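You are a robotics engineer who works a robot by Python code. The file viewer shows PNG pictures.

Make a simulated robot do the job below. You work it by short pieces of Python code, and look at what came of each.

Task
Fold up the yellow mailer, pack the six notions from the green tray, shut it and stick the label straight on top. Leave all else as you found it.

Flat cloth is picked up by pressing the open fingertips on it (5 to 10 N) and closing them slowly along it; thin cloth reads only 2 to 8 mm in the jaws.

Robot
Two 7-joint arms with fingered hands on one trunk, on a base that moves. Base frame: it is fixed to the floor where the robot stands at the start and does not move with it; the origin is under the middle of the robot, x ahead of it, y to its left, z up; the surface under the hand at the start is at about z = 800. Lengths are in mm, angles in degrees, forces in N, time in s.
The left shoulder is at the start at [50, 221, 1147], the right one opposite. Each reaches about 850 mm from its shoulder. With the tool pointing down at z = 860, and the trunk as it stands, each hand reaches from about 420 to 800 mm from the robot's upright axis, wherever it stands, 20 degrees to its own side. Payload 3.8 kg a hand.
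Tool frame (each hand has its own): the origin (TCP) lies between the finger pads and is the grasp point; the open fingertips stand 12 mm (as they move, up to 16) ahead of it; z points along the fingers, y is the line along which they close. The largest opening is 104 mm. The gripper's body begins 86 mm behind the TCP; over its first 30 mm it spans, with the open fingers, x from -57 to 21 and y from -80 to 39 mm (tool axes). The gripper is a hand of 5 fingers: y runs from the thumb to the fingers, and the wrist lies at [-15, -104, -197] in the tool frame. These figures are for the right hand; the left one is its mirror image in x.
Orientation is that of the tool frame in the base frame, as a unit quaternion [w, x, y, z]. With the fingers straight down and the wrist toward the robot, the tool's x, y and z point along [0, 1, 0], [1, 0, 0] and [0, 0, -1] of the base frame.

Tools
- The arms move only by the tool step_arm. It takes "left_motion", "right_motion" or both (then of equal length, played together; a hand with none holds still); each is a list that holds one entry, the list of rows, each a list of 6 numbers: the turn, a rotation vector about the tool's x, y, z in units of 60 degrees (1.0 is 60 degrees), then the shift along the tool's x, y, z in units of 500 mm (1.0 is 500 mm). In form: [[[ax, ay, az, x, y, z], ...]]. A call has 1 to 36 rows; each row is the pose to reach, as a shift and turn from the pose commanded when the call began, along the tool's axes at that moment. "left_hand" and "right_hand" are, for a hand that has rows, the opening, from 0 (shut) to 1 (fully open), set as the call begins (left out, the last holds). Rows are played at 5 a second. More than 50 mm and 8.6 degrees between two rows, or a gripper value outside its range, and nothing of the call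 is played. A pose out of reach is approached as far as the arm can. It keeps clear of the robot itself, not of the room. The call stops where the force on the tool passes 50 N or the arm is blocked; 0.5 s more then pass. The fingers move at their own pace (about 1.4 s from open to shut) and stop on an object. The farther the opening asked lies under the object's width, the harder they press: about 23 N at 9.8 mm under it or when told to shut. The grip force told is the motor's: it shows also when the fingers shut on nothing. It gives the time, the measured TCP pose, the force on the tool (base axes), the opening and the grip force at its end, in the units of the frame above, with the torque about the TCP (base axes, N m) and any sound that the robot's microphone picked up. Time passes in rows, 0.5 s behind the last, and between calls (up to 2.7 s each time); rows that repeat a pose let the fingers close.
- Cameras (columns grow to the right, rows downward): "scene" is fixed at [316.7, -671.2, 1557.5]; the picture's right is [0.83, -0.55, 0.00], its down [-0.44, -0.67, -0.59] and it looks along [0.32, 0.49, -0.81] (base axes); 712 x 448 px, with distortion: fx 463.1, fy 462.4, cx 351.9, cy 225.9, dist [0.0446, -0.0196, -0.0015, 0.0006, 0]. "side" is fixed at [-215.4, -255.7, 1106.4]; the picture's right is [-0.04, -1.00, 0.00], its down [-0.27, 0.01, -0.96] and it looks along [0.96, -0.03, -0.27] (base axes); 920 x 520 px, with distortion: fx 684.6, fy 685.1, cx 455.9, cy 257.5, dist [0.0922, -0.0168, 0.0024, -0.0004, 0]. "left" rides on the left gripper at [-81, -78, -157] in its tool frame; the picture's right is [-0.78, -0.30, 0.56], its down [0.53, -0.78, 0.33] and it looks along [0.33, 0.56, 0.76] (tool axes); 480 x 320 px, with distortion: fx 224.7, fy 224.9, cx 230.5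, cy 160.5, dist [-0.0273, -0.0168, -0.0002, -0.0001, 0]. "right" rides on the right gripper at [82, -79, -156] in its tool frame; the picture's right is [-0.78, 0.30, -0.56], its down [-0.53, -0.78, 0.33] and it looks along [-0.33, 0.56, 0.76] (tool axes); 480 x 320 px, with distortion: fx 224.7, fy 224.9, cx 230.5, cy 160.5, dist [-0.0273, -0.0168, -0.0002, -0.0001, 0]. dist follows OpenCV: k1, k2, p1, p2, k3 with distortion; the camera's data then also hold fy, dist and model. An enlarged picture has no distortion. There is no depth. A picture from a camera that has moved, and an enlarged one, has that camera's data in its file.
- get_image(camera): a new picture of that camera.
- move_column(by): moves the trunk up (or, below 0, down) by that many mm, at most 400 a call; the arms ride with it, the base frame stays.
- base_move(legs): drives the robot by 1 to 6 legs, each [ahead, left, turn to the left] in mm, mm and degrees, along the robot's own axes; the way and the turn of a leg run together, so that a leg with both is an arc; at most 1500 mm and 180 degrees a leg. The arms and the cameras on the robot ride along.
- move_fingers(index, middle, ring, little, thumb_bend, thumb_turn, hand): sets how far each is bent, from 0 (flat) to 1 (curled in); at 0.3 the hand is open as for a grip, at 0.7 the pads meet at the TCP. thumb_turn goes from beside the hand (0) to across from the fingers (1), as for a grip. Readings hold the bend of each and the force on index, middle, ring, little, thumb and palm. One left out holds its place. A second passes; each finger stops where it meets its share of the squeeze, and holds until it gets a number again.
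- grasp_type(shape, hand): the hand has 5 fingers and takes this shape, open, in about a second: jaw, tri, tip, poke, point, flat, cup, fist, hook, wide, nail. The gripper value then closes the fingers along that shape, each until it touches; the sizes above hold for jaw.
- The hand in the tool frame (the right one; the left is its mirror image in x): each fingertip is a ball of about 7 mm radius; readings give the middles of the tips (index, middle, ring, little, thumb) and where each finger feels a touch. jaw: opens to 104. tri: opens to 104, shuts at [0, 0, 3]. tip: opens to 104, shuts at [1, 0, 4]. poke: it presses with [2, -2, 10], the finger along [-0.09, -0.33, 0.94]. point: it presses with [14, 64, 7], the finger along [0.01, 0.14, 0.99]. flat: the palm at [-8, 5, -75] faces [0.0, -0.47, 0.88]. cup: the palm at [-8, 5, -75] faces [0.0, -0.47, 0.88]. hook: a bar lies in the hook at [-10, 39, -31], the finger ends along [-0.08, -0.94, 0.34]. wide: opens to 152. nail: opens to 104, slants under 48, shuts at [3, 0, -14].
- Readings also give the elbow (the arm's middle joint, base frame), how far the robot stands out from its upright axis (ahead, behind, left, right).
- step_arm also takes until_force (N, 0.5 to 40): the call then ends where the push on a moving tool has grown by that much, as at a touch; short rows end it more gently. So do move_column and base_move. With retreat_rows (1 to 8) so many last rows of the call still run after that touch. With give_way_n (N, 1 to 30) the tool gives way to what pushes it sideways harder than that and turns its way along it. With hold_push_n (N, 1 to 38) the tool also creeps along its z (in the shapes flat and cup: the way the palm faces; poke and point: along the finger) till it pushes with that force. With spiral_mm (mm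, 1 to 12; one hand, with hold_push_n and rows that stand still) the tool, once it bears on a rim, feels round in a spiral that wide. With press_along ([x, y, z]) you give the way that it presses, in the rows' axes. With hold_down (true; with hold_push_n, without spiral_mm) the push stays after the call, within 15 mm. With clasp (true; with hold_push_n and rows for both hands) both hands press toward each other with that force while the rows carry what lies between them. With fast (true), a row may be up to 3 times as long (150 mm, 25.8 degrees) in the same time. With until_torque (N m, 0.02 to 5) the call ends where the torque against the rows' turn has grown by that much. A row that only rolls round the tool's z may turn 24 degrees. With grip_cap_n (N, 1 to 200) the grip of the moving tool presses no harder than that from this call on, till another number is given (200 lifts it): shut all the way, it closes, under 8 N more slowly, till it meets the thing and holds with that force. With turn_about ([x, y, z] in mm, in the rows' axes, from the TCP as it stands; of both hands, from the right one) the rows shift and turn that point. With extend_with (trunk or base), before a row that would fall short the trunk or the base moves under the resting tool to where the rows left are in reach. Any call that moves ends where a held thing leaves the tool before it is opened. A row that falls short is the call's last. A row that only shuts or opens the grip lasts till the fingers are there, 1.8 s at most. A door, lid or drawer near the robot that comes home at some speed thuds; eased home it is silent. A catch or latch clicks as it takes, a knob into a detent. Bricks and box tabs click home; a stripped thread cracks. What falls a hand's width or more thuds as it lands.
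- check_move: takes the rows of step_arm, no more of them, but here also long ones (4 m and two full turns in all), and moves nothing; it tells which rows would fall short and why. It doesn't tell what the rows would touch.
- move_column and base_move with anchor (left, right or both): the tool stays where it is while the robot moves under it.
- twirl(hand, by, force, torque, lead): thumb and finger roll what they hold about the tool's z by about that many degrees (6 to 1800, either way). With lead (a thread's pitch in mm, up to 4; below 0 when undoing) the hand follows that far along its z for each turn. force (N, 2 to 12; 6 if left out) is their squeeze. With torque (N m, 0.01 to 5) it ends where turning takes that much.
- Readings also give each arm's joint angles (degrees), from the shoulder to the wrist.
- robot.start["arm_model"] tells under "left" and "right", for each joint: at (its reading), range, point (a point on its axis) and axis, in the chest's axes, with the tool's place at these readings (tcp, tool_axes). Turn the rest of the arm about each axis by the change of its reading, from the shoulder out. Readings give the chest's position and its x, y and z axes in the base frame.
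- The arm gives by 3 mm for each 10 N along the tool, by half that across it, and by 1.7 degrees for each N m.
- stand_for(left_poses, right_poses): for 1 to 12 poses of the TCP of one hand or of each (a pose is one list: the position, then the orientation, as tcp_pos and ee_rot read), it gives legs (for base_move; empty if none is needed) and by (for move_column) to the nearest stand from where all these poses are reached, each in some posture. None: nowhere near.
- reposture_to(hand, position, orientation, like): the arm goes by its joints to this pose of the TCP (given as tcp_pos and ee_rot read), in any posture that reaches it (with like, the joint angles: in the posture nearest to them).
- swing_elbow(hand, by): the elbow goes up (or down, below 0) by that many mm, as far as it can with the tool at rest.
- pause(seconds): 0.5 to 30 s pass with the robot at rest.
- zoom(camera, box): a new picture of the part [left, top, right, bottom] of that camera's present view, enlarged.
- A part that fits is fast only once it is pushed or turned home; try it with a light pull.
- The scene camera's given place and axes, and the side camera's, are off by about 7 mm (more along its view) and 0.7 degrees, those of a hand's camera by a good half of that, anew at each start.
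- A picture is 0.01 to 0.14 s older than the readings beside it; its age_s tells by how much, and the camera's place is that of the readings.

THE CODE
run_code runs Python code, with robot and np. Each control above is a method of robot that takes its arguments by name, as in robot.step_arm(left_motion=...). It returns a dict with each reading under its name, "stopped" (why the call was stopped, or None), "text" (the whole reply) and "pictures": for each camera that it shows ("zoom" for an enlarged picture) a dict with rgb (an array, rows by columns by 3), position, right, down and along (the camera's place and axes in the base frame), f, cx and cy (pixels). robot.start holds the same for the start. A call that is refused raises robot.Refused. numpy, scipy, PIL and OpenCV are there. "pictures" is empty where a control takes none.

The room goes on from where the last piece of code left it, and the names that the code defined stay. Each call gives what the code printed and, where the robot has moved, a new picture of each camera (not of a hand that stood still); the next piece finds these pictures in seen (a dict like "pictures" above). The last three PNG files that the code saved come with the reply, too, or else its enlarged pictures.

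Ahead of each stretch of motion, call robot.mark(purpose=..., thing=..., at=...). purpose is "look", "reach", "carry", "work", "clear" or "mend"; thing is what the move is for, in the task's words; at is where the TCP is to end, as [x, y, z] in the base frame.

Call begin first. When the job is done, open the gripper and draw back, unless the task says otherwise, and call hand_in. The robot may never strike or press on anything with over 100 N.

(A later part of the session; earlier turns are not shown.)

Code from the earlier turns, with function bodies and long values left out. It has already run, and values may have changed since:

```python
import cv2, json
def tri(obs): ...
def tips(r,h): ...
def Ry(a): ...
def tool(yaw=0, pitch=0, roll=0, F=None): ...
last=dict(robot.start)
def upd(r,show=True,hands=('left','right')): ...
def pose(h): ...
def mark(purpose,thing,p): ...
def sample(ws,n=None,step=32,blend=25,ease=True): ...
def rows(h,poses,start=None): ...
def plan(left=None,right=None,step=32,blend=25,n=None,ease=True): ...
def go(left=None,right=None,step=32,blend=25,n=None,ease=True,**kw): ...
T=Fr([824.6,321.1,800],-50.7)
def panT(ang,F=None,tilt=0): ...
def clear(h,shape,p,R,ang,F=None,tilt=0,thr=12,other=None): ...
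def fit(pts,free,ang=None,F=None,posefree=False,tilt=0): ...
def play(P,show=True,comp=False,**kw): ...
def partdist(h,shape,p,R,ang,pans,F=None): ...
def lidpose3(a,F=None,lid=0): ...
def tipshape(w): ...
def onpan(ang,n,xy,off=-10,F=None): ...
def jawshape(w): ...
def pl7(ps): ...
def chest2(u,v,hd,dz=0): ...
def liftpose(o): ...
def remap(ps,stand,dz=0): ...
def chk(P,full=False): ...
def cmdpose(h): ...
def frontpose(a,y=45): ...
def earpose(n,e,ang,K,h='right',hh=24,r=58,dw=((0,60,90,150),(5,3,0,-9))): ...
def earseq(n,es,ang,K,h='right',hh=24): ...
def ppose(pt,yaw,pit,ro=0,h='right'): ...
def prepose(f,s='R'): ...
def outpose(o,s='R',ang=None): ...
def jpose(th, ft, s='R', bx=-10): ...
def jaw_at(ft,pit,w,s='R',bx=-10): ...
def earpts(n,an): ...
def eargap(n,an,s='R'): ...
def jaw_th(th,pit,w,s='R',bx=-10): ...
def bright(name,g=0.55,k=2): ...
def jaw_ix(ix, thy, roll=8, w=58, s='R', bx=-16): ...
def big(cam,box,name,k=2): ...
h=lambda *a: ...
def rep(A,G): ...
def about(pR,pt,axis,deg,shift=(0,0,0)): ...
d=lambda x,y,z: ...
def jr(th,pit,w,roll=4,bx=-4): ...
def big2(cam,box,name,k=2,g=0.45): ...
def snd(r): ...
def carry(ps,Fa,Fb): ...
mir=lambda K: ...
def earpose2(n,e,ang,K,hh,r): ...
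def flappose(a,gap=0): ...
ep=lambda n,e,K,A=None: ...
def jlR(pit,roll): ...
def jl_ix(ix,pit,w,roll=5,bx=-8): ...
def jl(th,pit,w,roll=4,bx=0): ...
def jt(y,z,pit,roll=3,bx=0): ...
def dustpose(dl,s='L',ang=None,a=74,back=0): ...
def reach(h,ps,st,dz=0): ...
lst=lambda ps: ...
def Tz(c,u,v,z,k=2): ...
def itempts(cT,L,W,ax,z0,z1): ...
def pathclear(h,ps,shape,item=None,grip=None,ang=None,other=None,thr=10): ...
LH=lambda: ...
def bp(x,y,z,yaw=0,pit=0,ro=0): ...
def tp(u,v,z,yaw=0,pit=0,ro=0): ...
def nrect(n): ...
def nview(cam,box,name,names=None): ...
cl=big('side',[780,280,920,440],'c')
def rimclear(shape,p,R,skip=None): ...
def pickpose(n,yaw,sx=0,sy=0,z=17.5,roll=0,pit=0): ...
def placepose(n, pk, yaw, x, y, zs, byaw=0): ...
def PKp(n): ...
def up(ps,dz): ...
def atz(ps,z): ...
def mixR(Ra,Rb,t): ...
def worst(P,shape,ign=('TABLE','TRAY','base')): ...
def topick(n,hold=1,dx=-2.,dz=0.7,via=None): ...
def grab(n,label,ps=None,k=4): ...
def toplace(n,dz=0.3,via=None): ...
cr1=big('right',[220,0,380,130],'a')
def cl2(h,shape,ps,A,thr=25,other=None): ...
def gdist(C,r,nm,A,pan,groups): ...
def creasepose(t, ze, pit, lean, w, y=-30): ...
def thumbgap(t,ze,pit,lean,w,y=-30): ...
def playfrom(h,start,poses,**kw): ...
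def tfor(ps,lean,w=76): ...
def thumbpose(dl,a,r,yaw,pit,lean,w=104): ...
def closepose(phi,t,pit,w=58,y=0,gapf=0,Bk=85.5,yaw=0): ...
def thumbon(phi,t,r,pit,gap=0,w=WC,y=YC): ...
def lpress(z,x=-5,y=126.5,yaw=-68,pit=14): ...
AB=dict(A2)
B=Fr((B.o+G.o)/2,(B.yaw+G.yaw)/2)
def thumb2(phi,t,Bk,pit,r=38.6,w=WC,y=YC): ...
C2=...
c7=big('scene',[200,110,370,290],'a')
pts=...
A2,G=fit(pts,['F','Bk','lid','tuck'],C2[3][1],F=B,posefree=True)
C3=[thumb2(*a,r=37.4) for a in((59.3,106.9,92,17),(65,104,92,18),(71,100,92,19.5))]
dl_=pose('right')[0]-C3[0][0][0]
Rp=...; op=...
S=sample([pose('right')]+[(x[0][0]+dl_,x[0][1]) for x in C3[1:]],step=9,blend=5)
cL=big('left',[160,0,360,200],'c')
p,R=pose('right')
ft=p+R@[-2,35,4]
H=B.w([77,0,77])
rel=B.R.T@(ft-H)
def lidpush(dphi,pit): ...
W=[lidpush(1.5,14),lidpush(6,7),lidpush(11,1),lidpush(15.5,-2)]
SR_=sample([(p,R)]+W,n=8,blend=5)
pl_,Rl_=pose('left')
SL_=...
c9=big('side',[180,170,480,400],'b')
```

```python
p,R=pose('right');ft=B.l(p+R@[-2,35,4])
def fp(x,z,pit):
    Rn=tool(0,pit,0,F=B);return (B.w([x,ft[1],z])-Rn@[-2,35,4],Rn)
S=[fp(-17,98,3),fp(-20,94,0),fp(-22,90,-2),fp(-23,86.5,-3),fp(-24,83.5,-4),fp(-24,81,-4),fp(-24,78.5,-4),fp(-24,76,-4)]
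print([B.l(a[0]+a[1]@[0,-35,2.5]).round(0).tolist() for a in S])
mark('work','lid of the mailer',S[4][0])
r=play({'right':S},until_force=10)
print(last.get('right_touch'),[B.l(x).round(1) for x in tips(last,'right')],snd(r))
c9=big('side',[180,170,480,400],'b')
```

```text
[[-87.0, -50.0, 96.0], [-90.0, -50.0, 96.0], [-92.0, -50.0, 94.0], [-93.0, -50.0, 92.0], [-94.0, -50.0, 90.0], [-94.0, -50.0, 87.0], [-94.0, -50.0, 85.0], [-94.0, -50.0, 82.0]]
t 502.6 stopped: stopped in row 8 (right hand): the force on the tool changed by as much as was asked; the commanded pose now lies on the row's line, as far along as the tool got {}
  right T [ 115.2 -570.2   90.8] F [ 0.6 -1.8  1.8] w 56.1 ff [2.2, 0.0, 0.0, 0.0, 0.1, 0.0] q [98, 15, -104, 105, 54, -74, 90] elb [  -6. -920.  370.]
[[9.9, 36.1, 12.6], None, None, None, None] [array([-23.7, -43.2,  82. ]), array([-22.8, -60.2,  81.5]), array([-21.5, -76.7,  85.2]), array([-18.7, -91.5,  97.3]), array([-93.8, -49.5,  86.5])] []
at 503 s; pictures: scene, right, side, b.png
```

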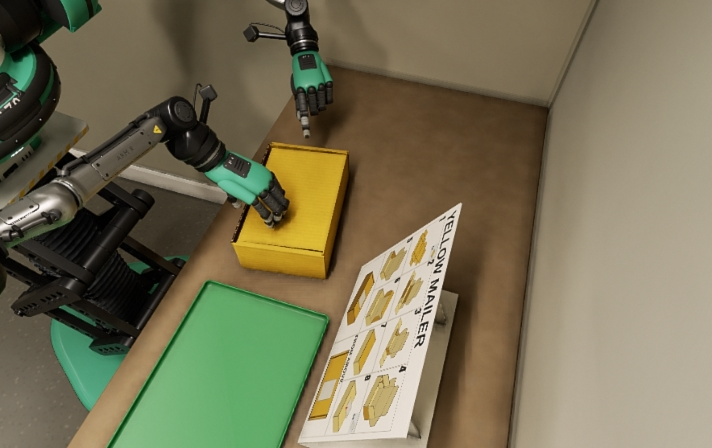

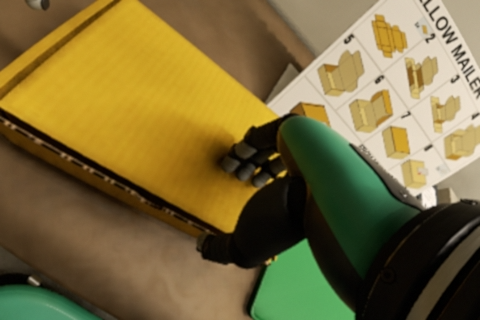

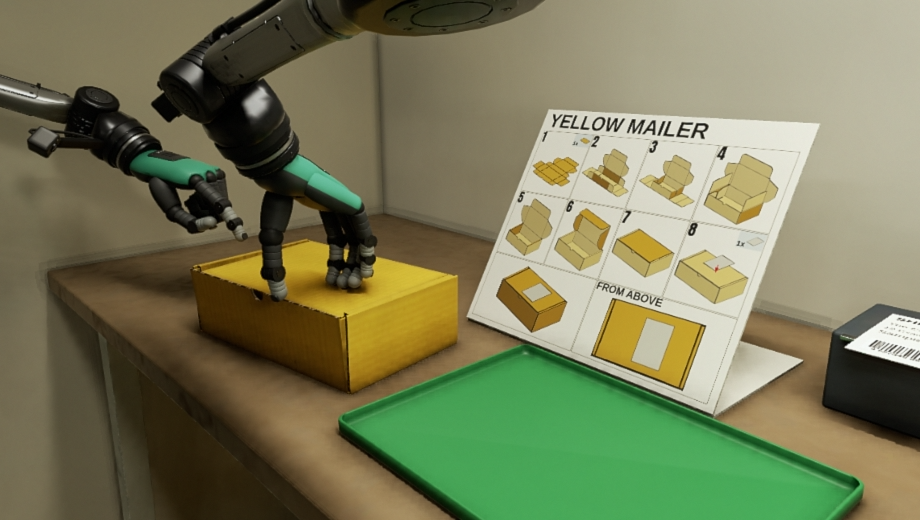

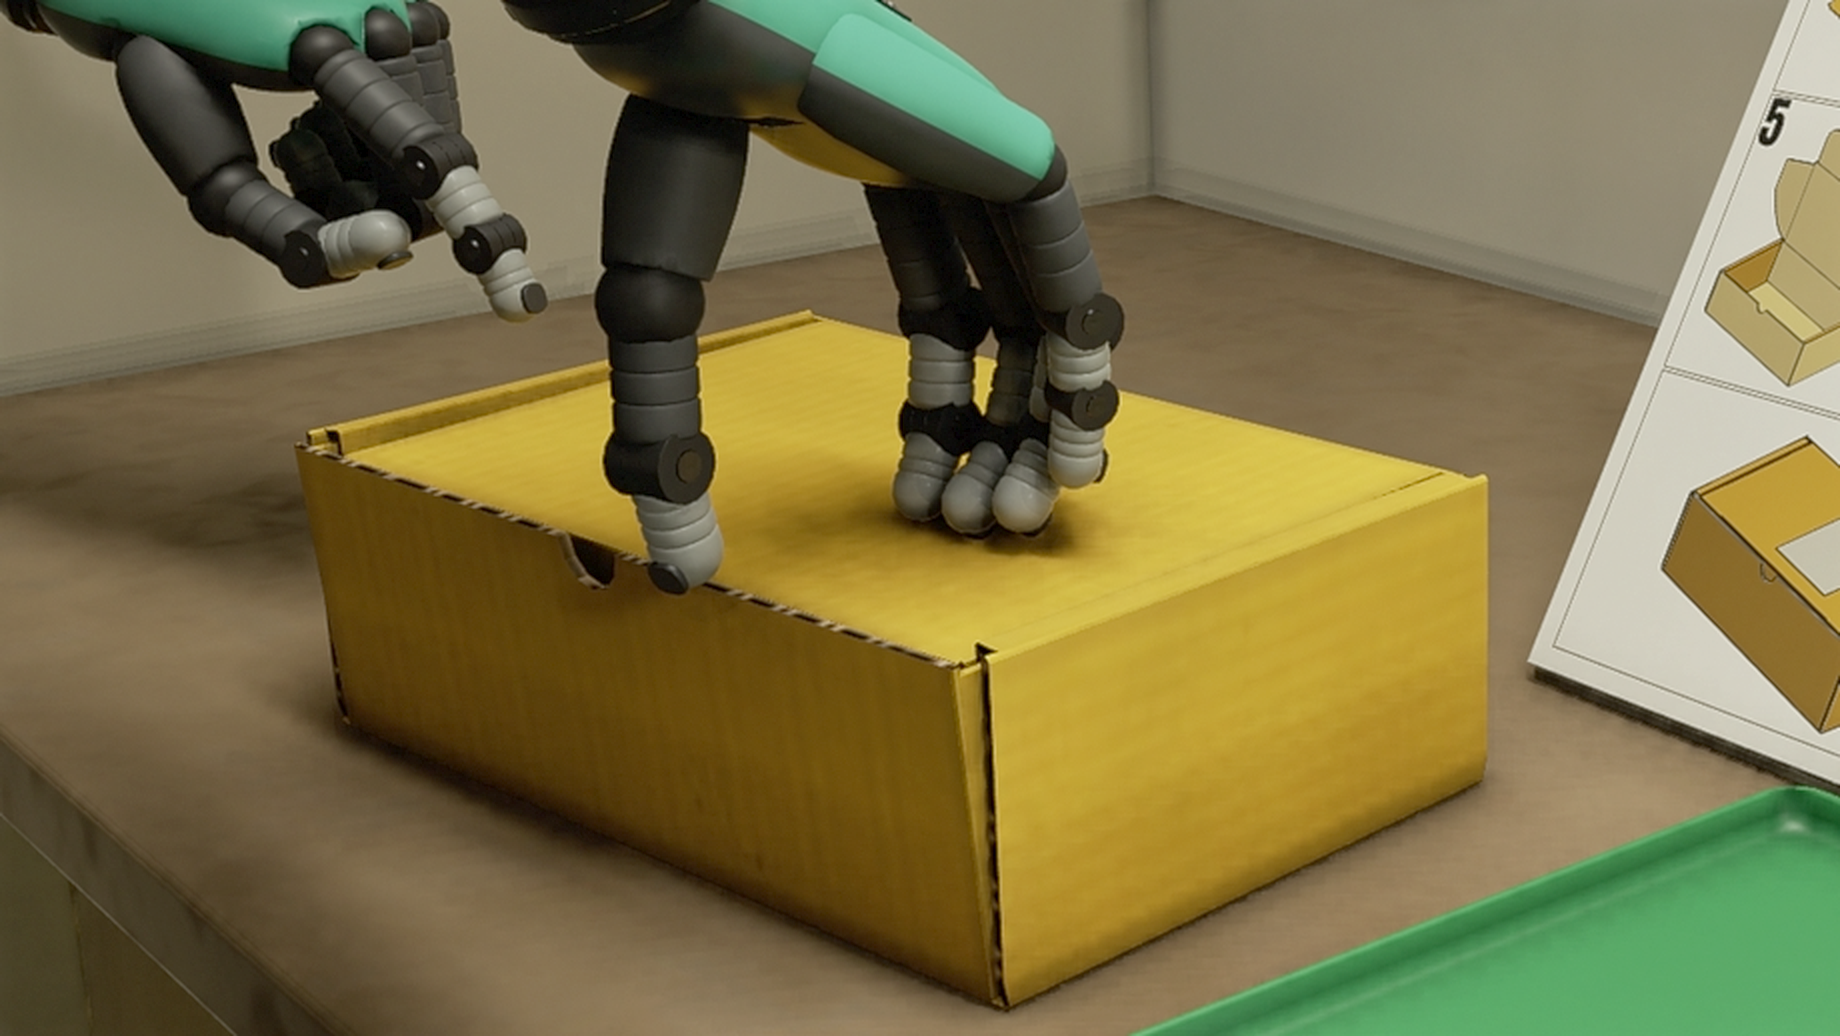

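```python
cc_=big('side',[580,280,720,400],'a')
def lab(u,v,z,pit,yaw=1.5): return tp(u,v,z,yaw,pit)
p,R=pose('right')
pre=lab(338,-1008,98,60)
W=[(p+[0,0,32],R),(B.w([-45,-190,150]),tool(0,22,0,F=B)),tp(265,-935,135,3,50),pre]
P=plan(right=W,step=38,blend=35)
pathclear('right',P['right'],jawshape(56),ang=C3[2][1]|{'lid':88,'tuck':90},thr=15)
gr=lab(399,-1011,74,62)
for ps in(pre,gr): print(clear('right',jawshape(104 if ps is pre else 40),*ps,AB,thr=40))
r=robot.check_move(right_motion=[rows('right',P['right']+[gr,lab(380,-1011,140,72),tp(180,-800,160,5,76),bp(-47,0,130,0,78),bp(-47,0,100,0,78)])]);print(r['text'][:700])
```

```text
0 [-57. -50.  93.] {'F': (9.4, 'thumb'), 'lid': (1.0, 'middle'), 'tuck': (12.8, 'thumb')}
1 [-57. -51. 108.] {}
2 [-56. -65. 122.] {}
3 [-53. -99. 130.] {}
4 [ -50. -136.  138.] {}
5 [ -46. -172.  146.] {}
6 [ -39. -209.  149.] {}
7 [ -27. -244.  146.] {}
8 [ -16. -280.  143.] {}
9 [  -4. -316.  141.] {}
10 [   7. -352.  138.] {}
11 [  19. -387.  135.] {}
12 [  31. -423.  132.] {}
13 [  48. -454.  123.] {}
14 [  68. -481.  111.] {}
15 [  83. -501.  102.] {}
16 [  91. -513.   97.] {}
17 [  94. -517.   95.] {}
{'TABLE': (37.7, 'thumb'), 'TRAY': (11.7, 'thumb')}
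{'TABLE': (28.7, 'flange'), 'TRAY': (0.7, 'flange')}
every row is in reach
right fingertips at the last pose, as now bent (base frame): [[508.0, -101.0, 935.0], [497.0, -114.0, 936.0], [484.0, -124.0, 938.0], [465.0, -128.0, 942.0], [492.0, -95.0, 867.0]]
at 503 s; pictures: scene, side, a.png
```

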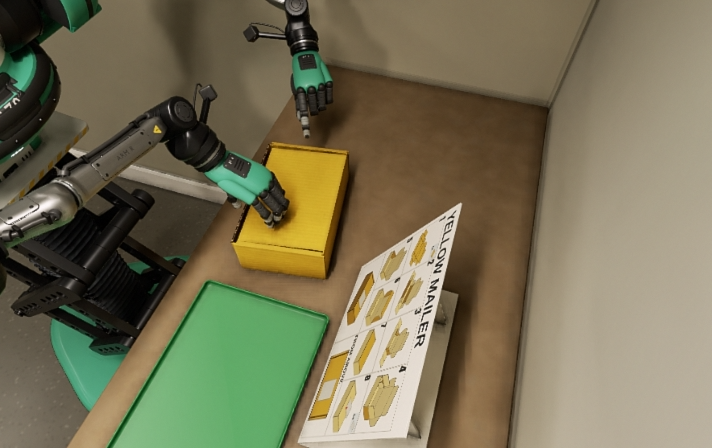

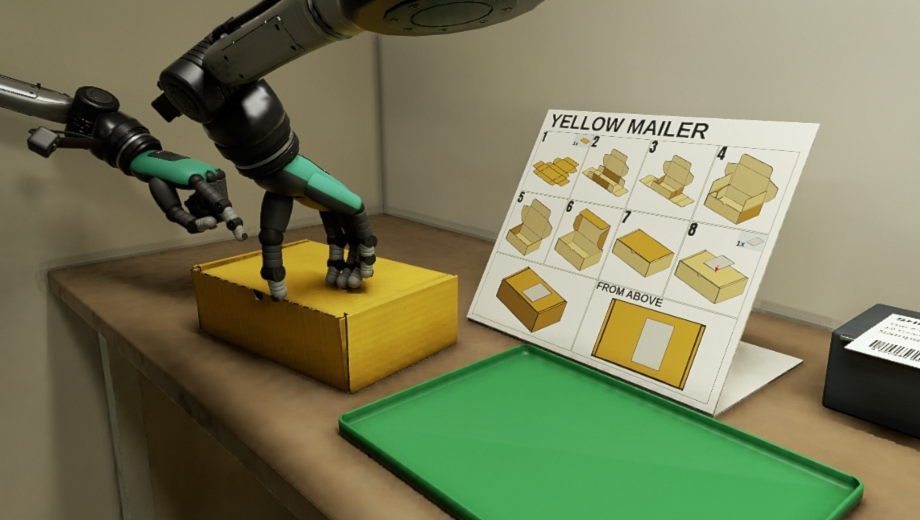

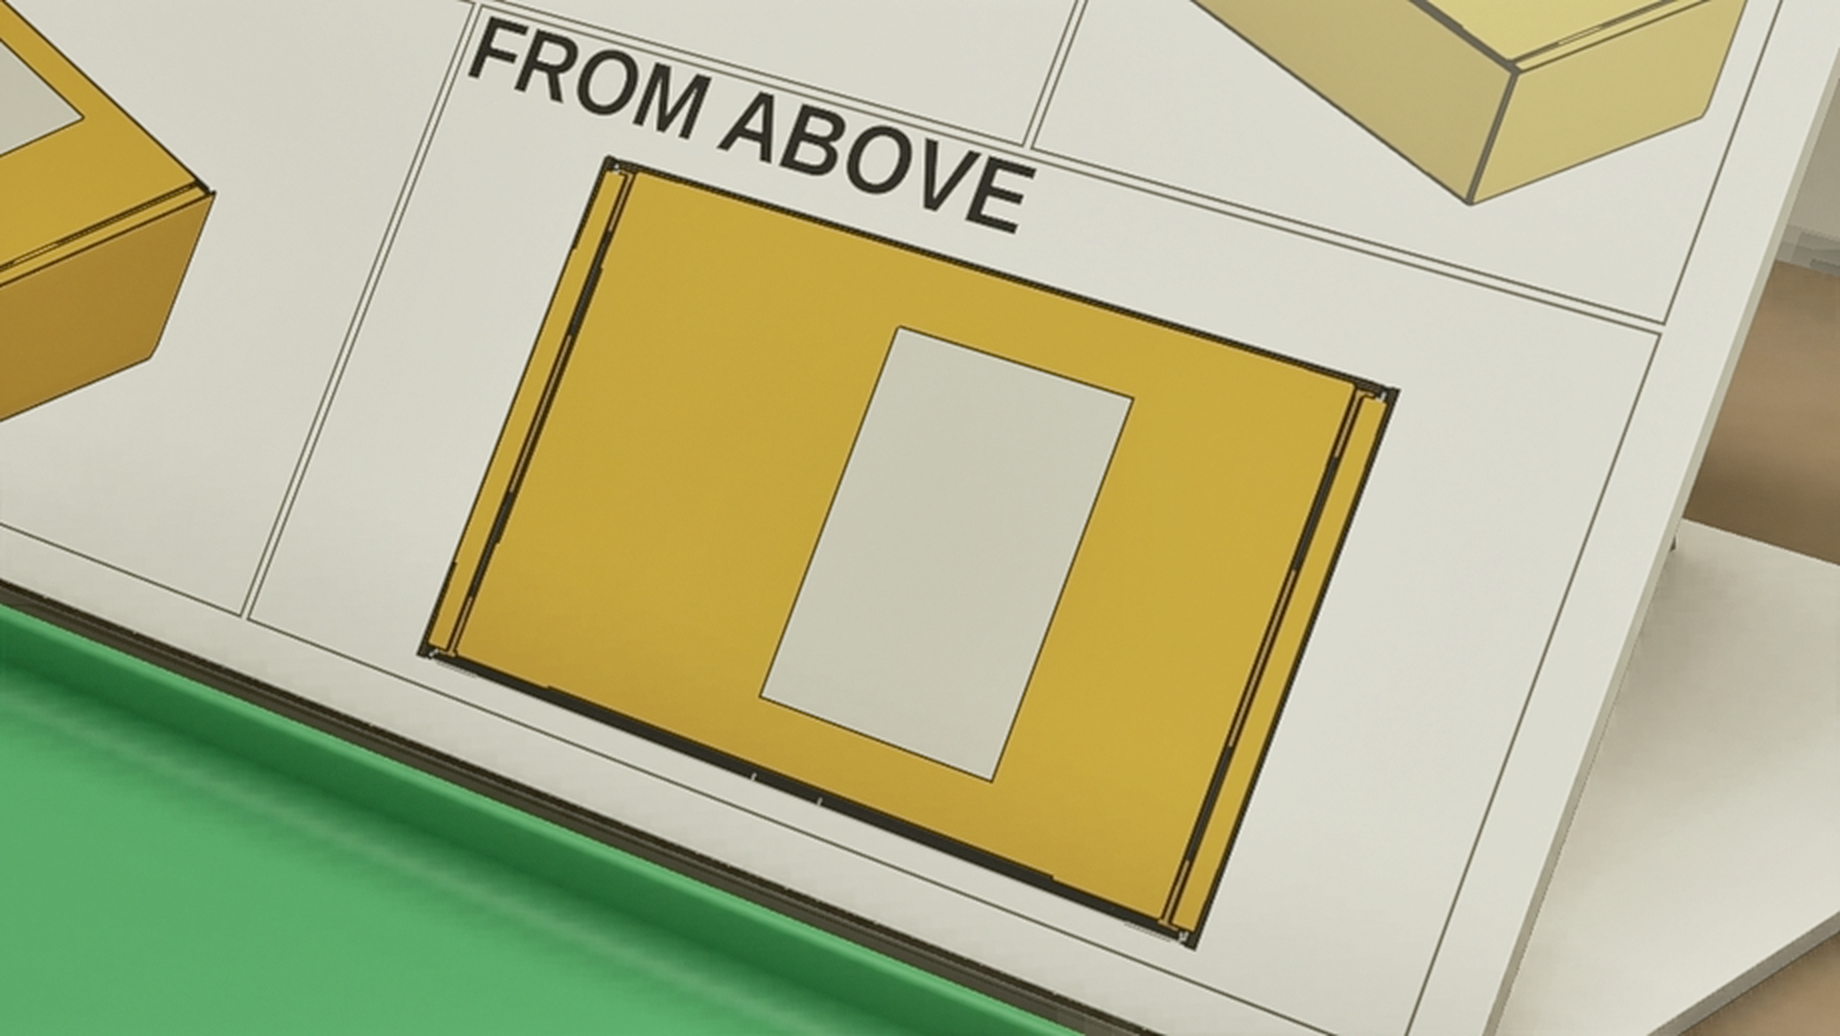

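```python
Hc=cv2.getPerspectiveTransform(np.float32([(606,156),(1399,391),(1194,949),(417,654)]),np.float32([(81.5,130.5),(81.5,-130.5),(-81.5,-130.5),(-81.5,130.5)]))
Q=cv2.perspectiveTransform(np.float32([[(899,326),(1133,399),(992,781),(760,696),(753,777),(819,801)]]),Hc)[0];print(Q.round(1),Q[:4].mean(0))
```

```text
[[ 58.   17.9]
 [ 57.7 -58.4]
 [-57.5 -58.6]
 [-57.5  18. ]
 [-80.3  11. ]
 [-80.  -11.1]] [  0.17357445 -20.2706    ]
at 503 s; pictures: none, as the robot has not moved
```

```python
gr=lab(399,-1011,74,60)
mark('reach','label',gr[0])
r=play(P)
upd(robot.grasp_type(shape='tri',hand='right'),hands=['right'])
print(last['right_fingertips'],last['right_bend'])
cr2=big('right',[130,40,370,240],'a')
c9=big('side',[180,170,480,400],'b')
c7=big('scene',[210,120,370,290],'c')
```

```text
t 506.7 stopped: None {}
  right T [  338.  -1007.5    99.1] F [ 0.1 -0.7  0.1] w 56.8 ff [0.0, 0.1, 0.0, 0.0, 0.1, 0.1] q [82, 59, -115, 81, -62, -49, 157] elb [ -131. -1108.   314.]
t 507.6 stopped: None {}
  right T [  338.3 -1007.8    99.2] F [ 0.4  0.5 -0.4] w 94.7 ff [0.0, 0.0, 0.1, 0.0, 0.1, 0.1] q [82, 59, -115, 81, -62, -49, 157] elb [ -131. -1108.   314.]
[[7.8, 57.4, 2.4], [-8.8, 58.3, 3.4], [-24.3, -7.1, -51.2], [-36.7, -7.5, -56.2], [0.0, -58.5, 2.8]] [0.33, 0.31, 0.92, 0.93, 0.35, 0.98]
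at 509 s; pictures: scene, right, side, a.png, b.png, c.png
```

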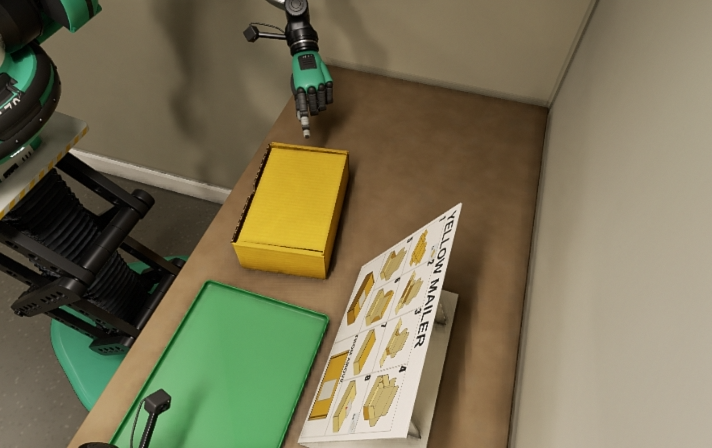

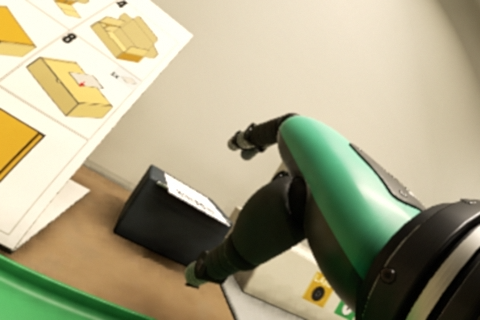

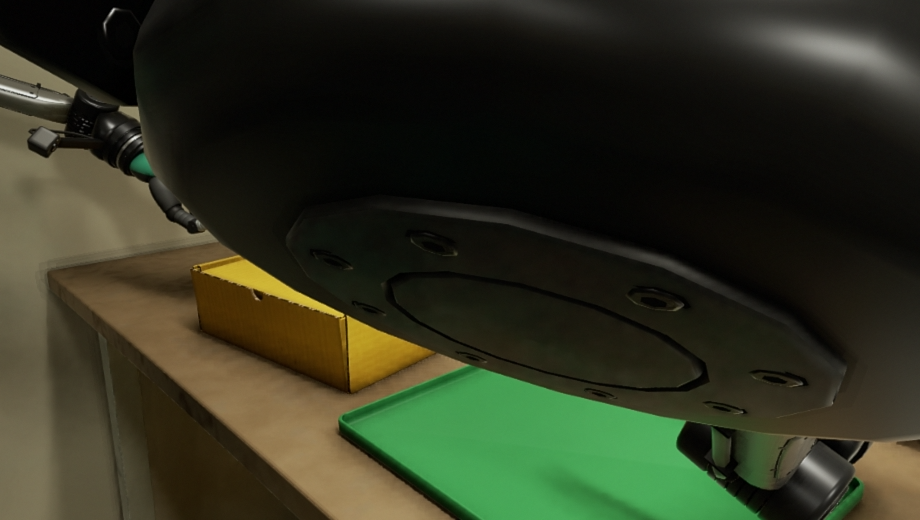

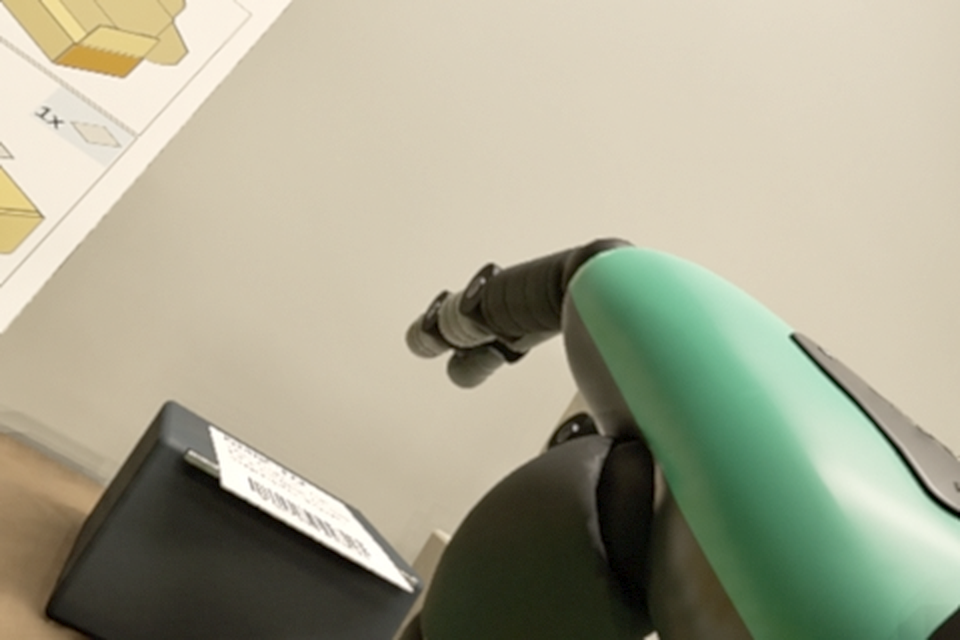

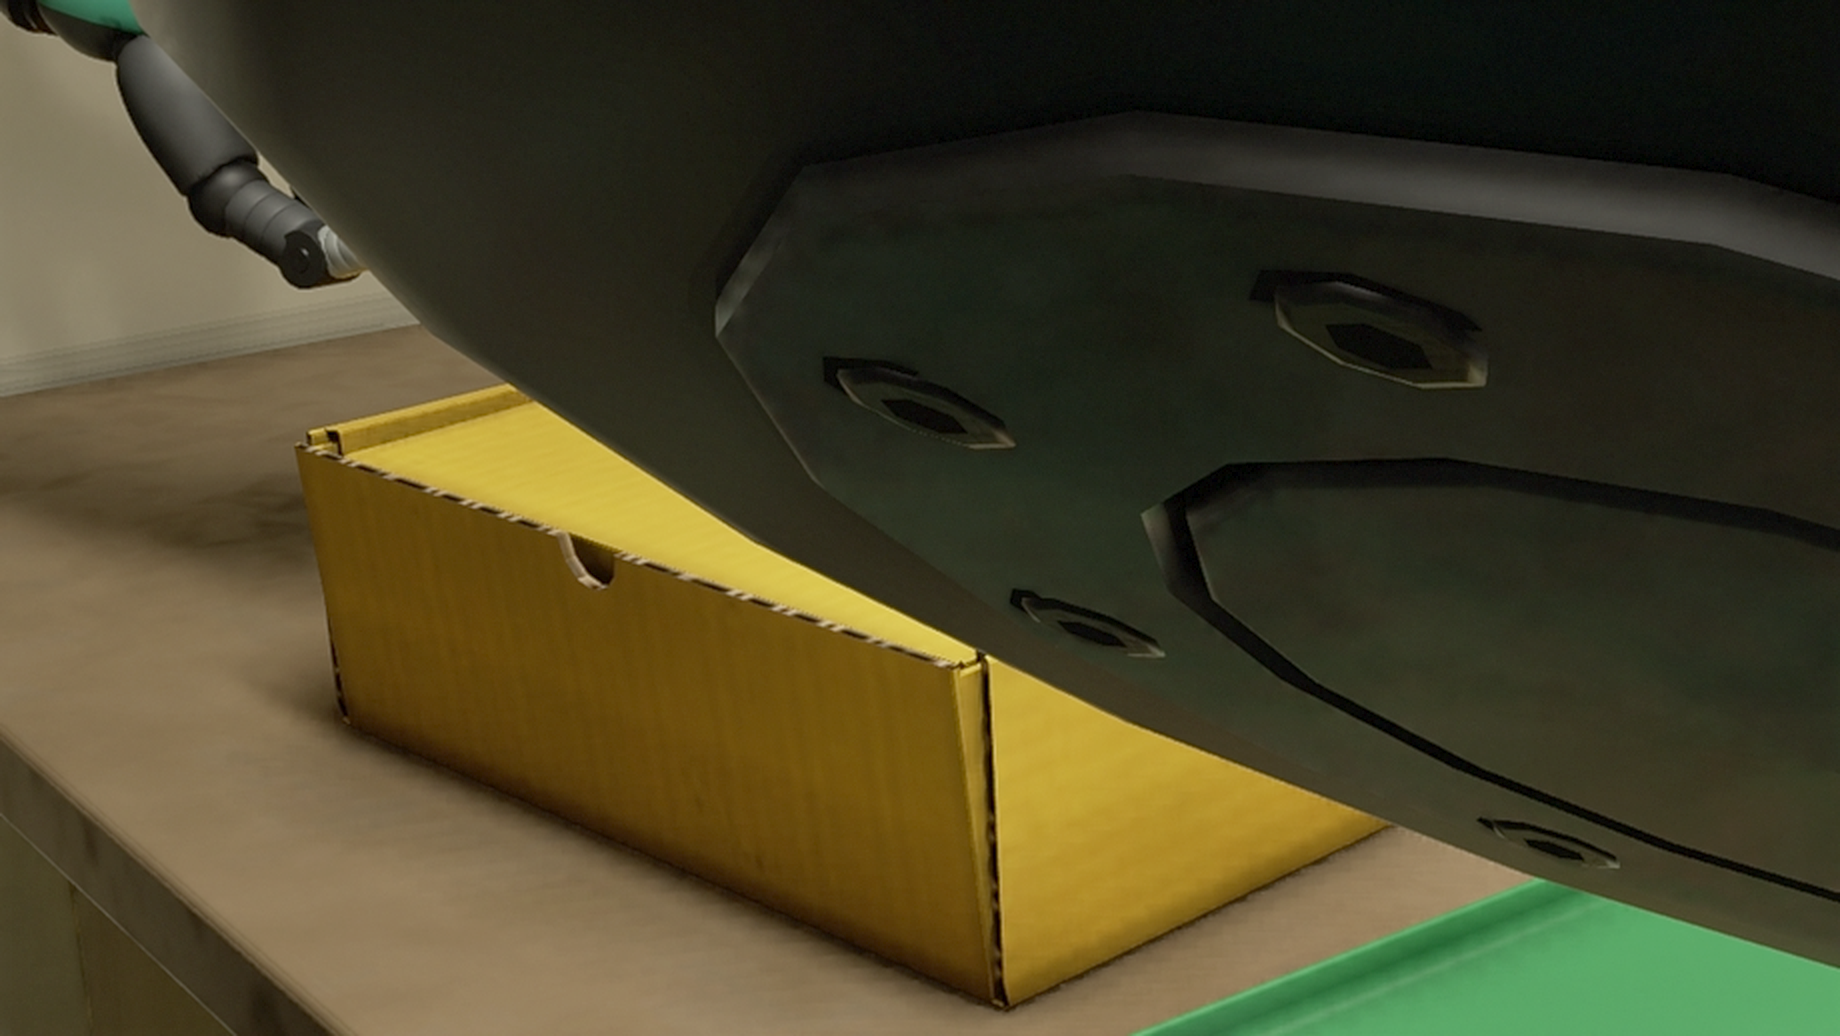

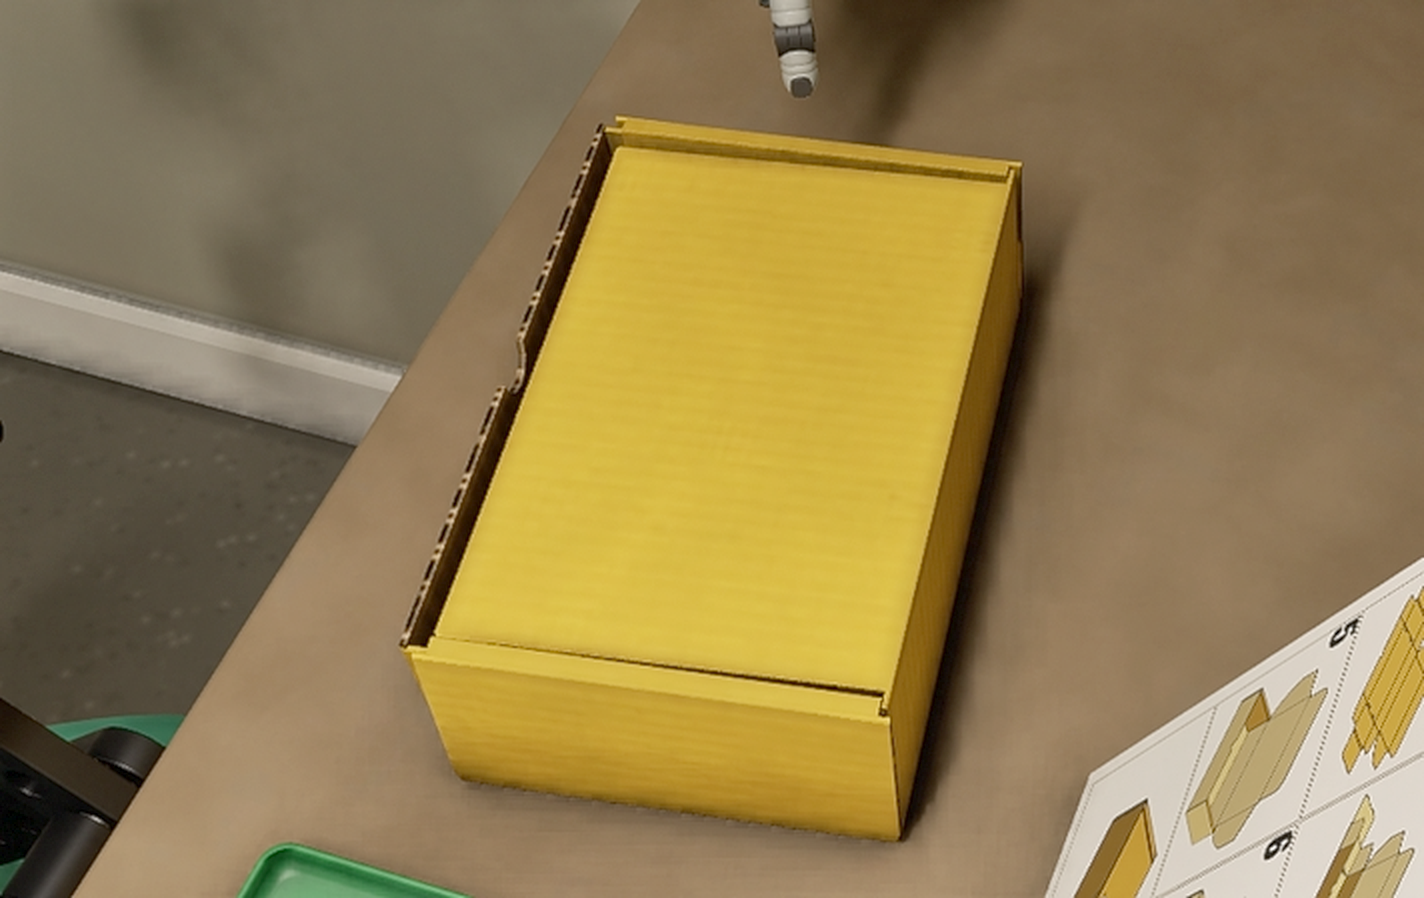

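```python
cr3=big('right',[150,165,240,235],'a')
for nm_,obs in(('FL',[(cr1,383,386),(cr2,220,487),(cl,1293,436)]),('FR',[(cr1,617,576),(cr2,413,592)]),('BL',[(cr1,427,106),(cr2,210,425),(cl,1591,217)]),('plate',[(cr1,347,288),(cr2,185,459),(cl,1266,374)])):
    x,e=tri([(c,*h(u,v)) for c,u,v in obs]);print(nm_,T.l(x).round(1),e)
    x,e=tri([(c,*h(u,v)) for c,u,v in obs[:2]]);print('   hand only',T.l(x).round(1),e)
print(T.l(cr2['position']))
```

```text
FL [ 387.6 -973.2   72.6] [0.9, 1.4, 1.8]
   hand only [ 386.9 -973.2   71.9] [0.8, 0.8]
FR [  389.2 -1051.2    72.7] [0.6, 0.6]
   hand only [  389.2 -1051.2    72.7] [0.6, 0.6]
BL [ 502.4 -971.4   74.7] [0.7, 0.4, 0.9]
   hand only [ 500.  -971.    74.7] [0.2, 0.2]
plate [ 412.  -961.1   70.7] [0.8, 1.1, 1.9]
   hand only [ 411.9 -961.3   69.7] [0.3, 0.3]
[ 159.88286291 -935.56686502  110.43221978]
at 511 s; pictures: a.png
```

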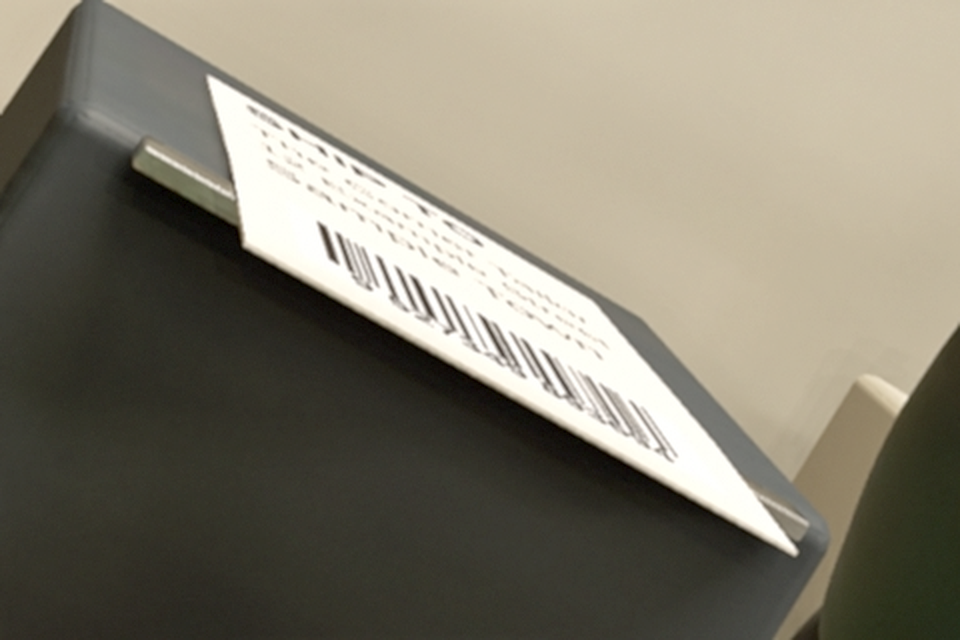

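```python
Rg=tool(1.2,60,0);gr=(T.w([401,-1012.2,73.2])-Rg@[0,0,3],Rg)
mark('reach','label',gr[0])
r=go(right=[(gr[0]+T.R@[-38,0,3],Rg),gr],step=14,blend=12,right_hand=34/104,grip_cap_n=10)
print([T.l(x).round(1) for x in tips(last,'right')],T.l(gr[0]))
cr4=big('right',[150,100,330,240],'a')
```

```text
t 513.4 stopped: None {}
  right T [  398.9 -1012.     72.4] F [ 0.7 -0.3 -0.4] w 32.2 ff [0.0, 0.0, 0.0, 0.0, 0.0, 0.0] q [78, 45, -113, 57, -66, -46, 168] elb [  -87. -1056.   282.]
[array([  414.3, -1003. ,    91.6]), array([  414.7, -1021.1,    91.7]), array([  348.7, -1037.7,    94.8]), array([  343.3, -1049.1,    96.2]), array([  389. , -1012.9,    49.6])] [  398.40249359 -1012.25441       74.7       ]
at 513 s; pictures: scene, right, side, a.png
```

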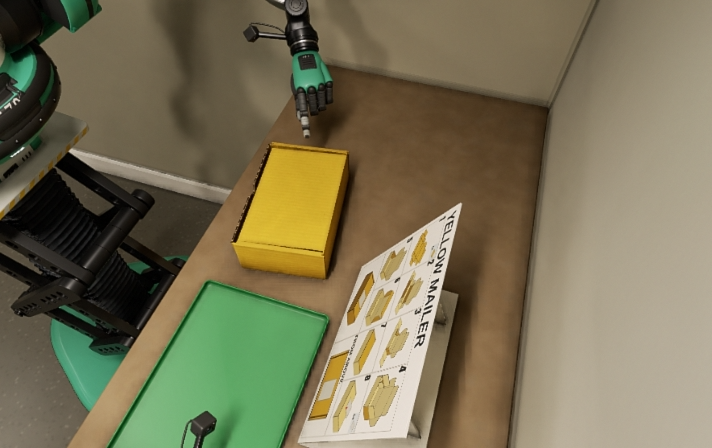

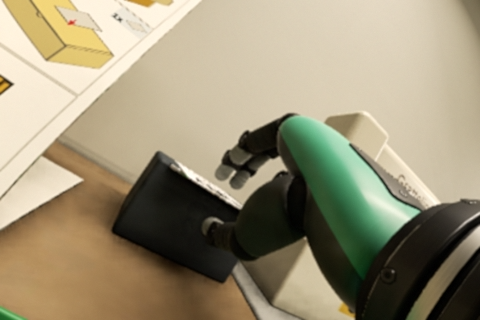

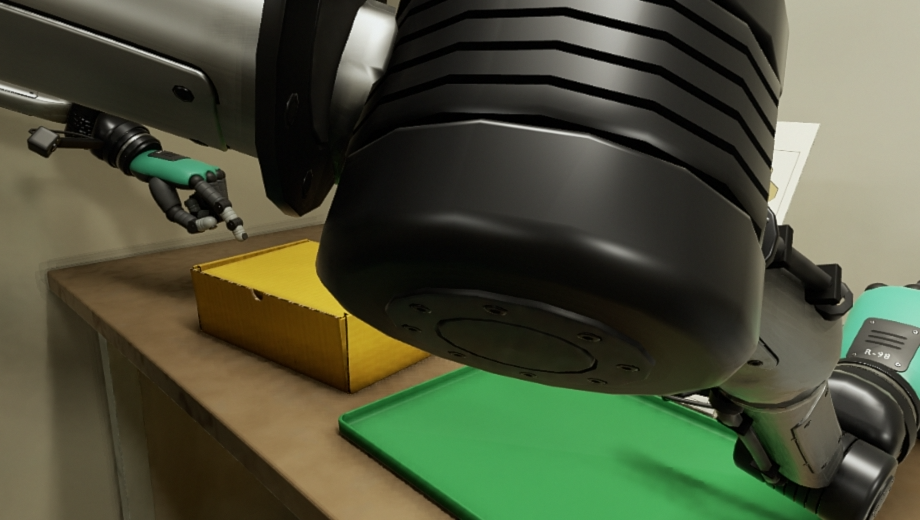

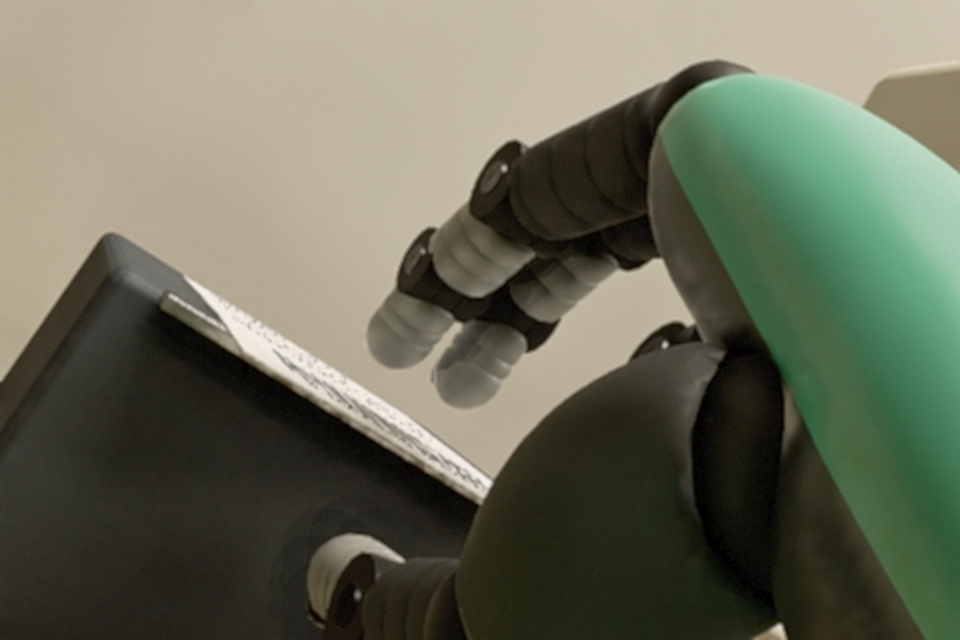

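```python
mark('reach','label',gr[0])
r=play({'right':[gr]*6},right_hand=0,grip_cap_n=10)
print([T.l(x).round(1) for x in tips(last,'right')],last.get('right_touch'),last['right_grasp_force'])
cr4=big('right',[150,100,330,240],'a')
```

```text
t 515.0 stopped: None {}
  right T [  398.3 -1013.9    78.3] F [-0.3 -0.3  4.8] w 0.0 ff [6.1, 3.7, 0.1, 0.0, 2.2, 0.0] q [78, 45, -113, 57, -67, -46, 168] elb [  -86. -1059.   286.]
[array([  406.3, -1004.5,    81. ]), array([  406.3, -1022.4,    81.8]), array([  347.1, -1040.4,   100.4]), array([  340.6, -1051.6,   101.6]), array([  396.6, -1013.7,    68.4])] [[9.0, 1.9, 7.3], [-7.6, 3.9, 8.8], None, None, [0.6, -6.6, -9.2]] 9.9
at 515 s; pictures: scene, right, side, a.png
```

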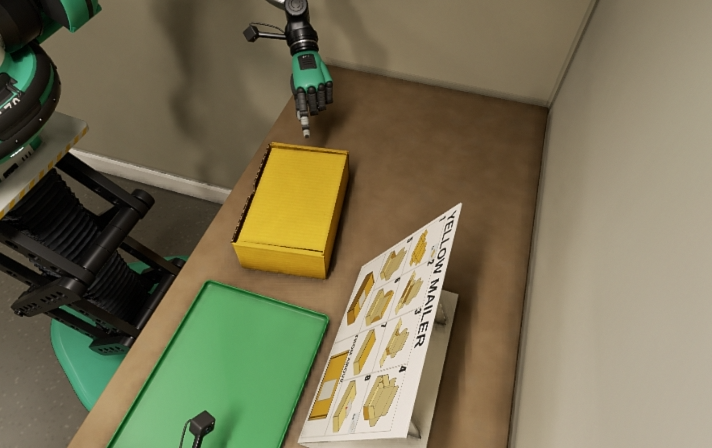

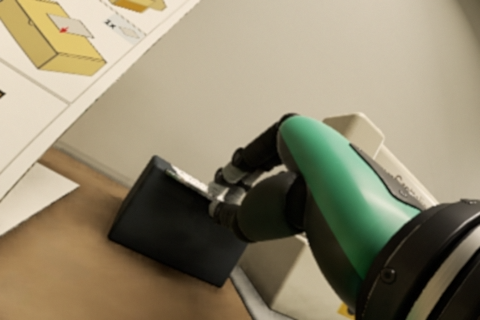

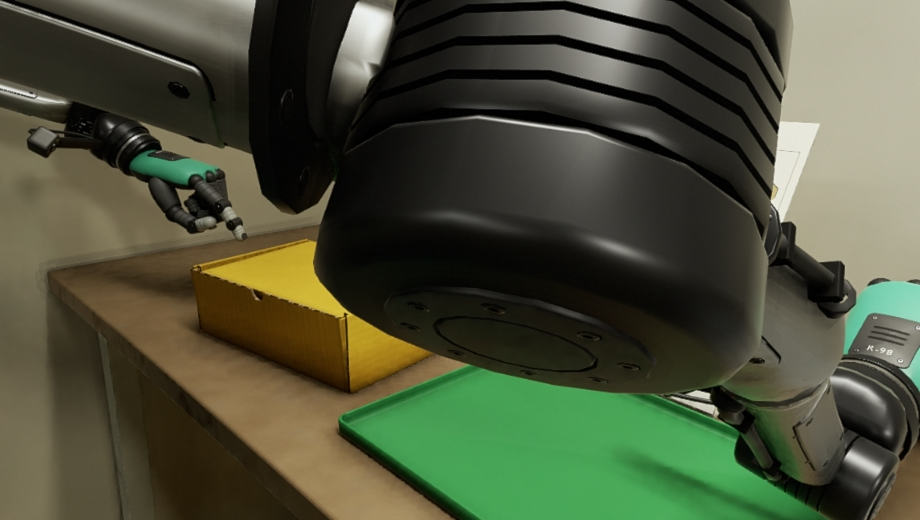

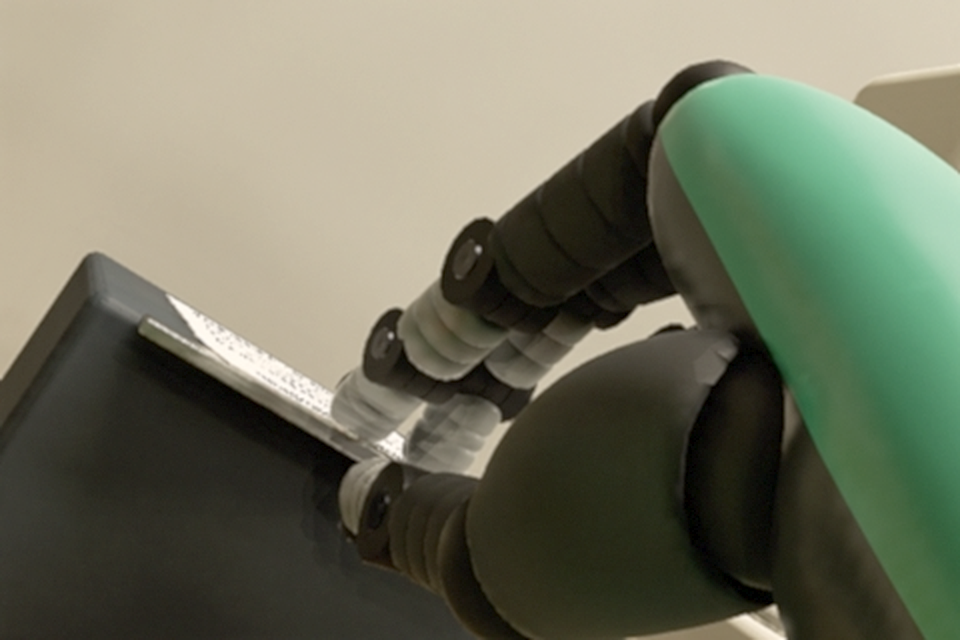

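```python
p,R=pose('right')
S=[(p+T.R@[du,0,dz],R) for du,dz in((0,3),(0,7),(0,12),(0.5,17),(1,22),(2,27))]
mark('work','label (peel it off the dispenser)',S[-1][0])
r=play({'right':S},until_force=9)
print([T.l(x).round(1) for x in tips(last,'right')],last.get('right_touch'),last['right_grasp_force'],snd(r))
cr4=big('right',[130,100,330,260],'a')
```

```text
t 516.5 stopped: None {}
  right T [  399.8 -1013.4   102.2] F [ 0.6 -0.4 -0.5] w 0.0 ff [4.7, 4.1, 0.1, 0.1, 8.9, 0.1] q [82, 48, -114, 63, -64, -44, 165] elb [  -90. -1071.   299.]
[array([  405.4, -1002.8,   104.2]), array([  405.8, -1021.7,   104.5]), array([  341.7, -1040. ,   131.5]), array([  336.5, -1051.5,   132.2]), array([  398.8, -1013.9,    95. ])] [[9.3, -1.7, 3.7], [-8.5, -0.6, 3.5], None, None, [0.6, -1.0, 3.2]] 10.0 []
at 517 s; pictures: scene, right, side, a.png
```

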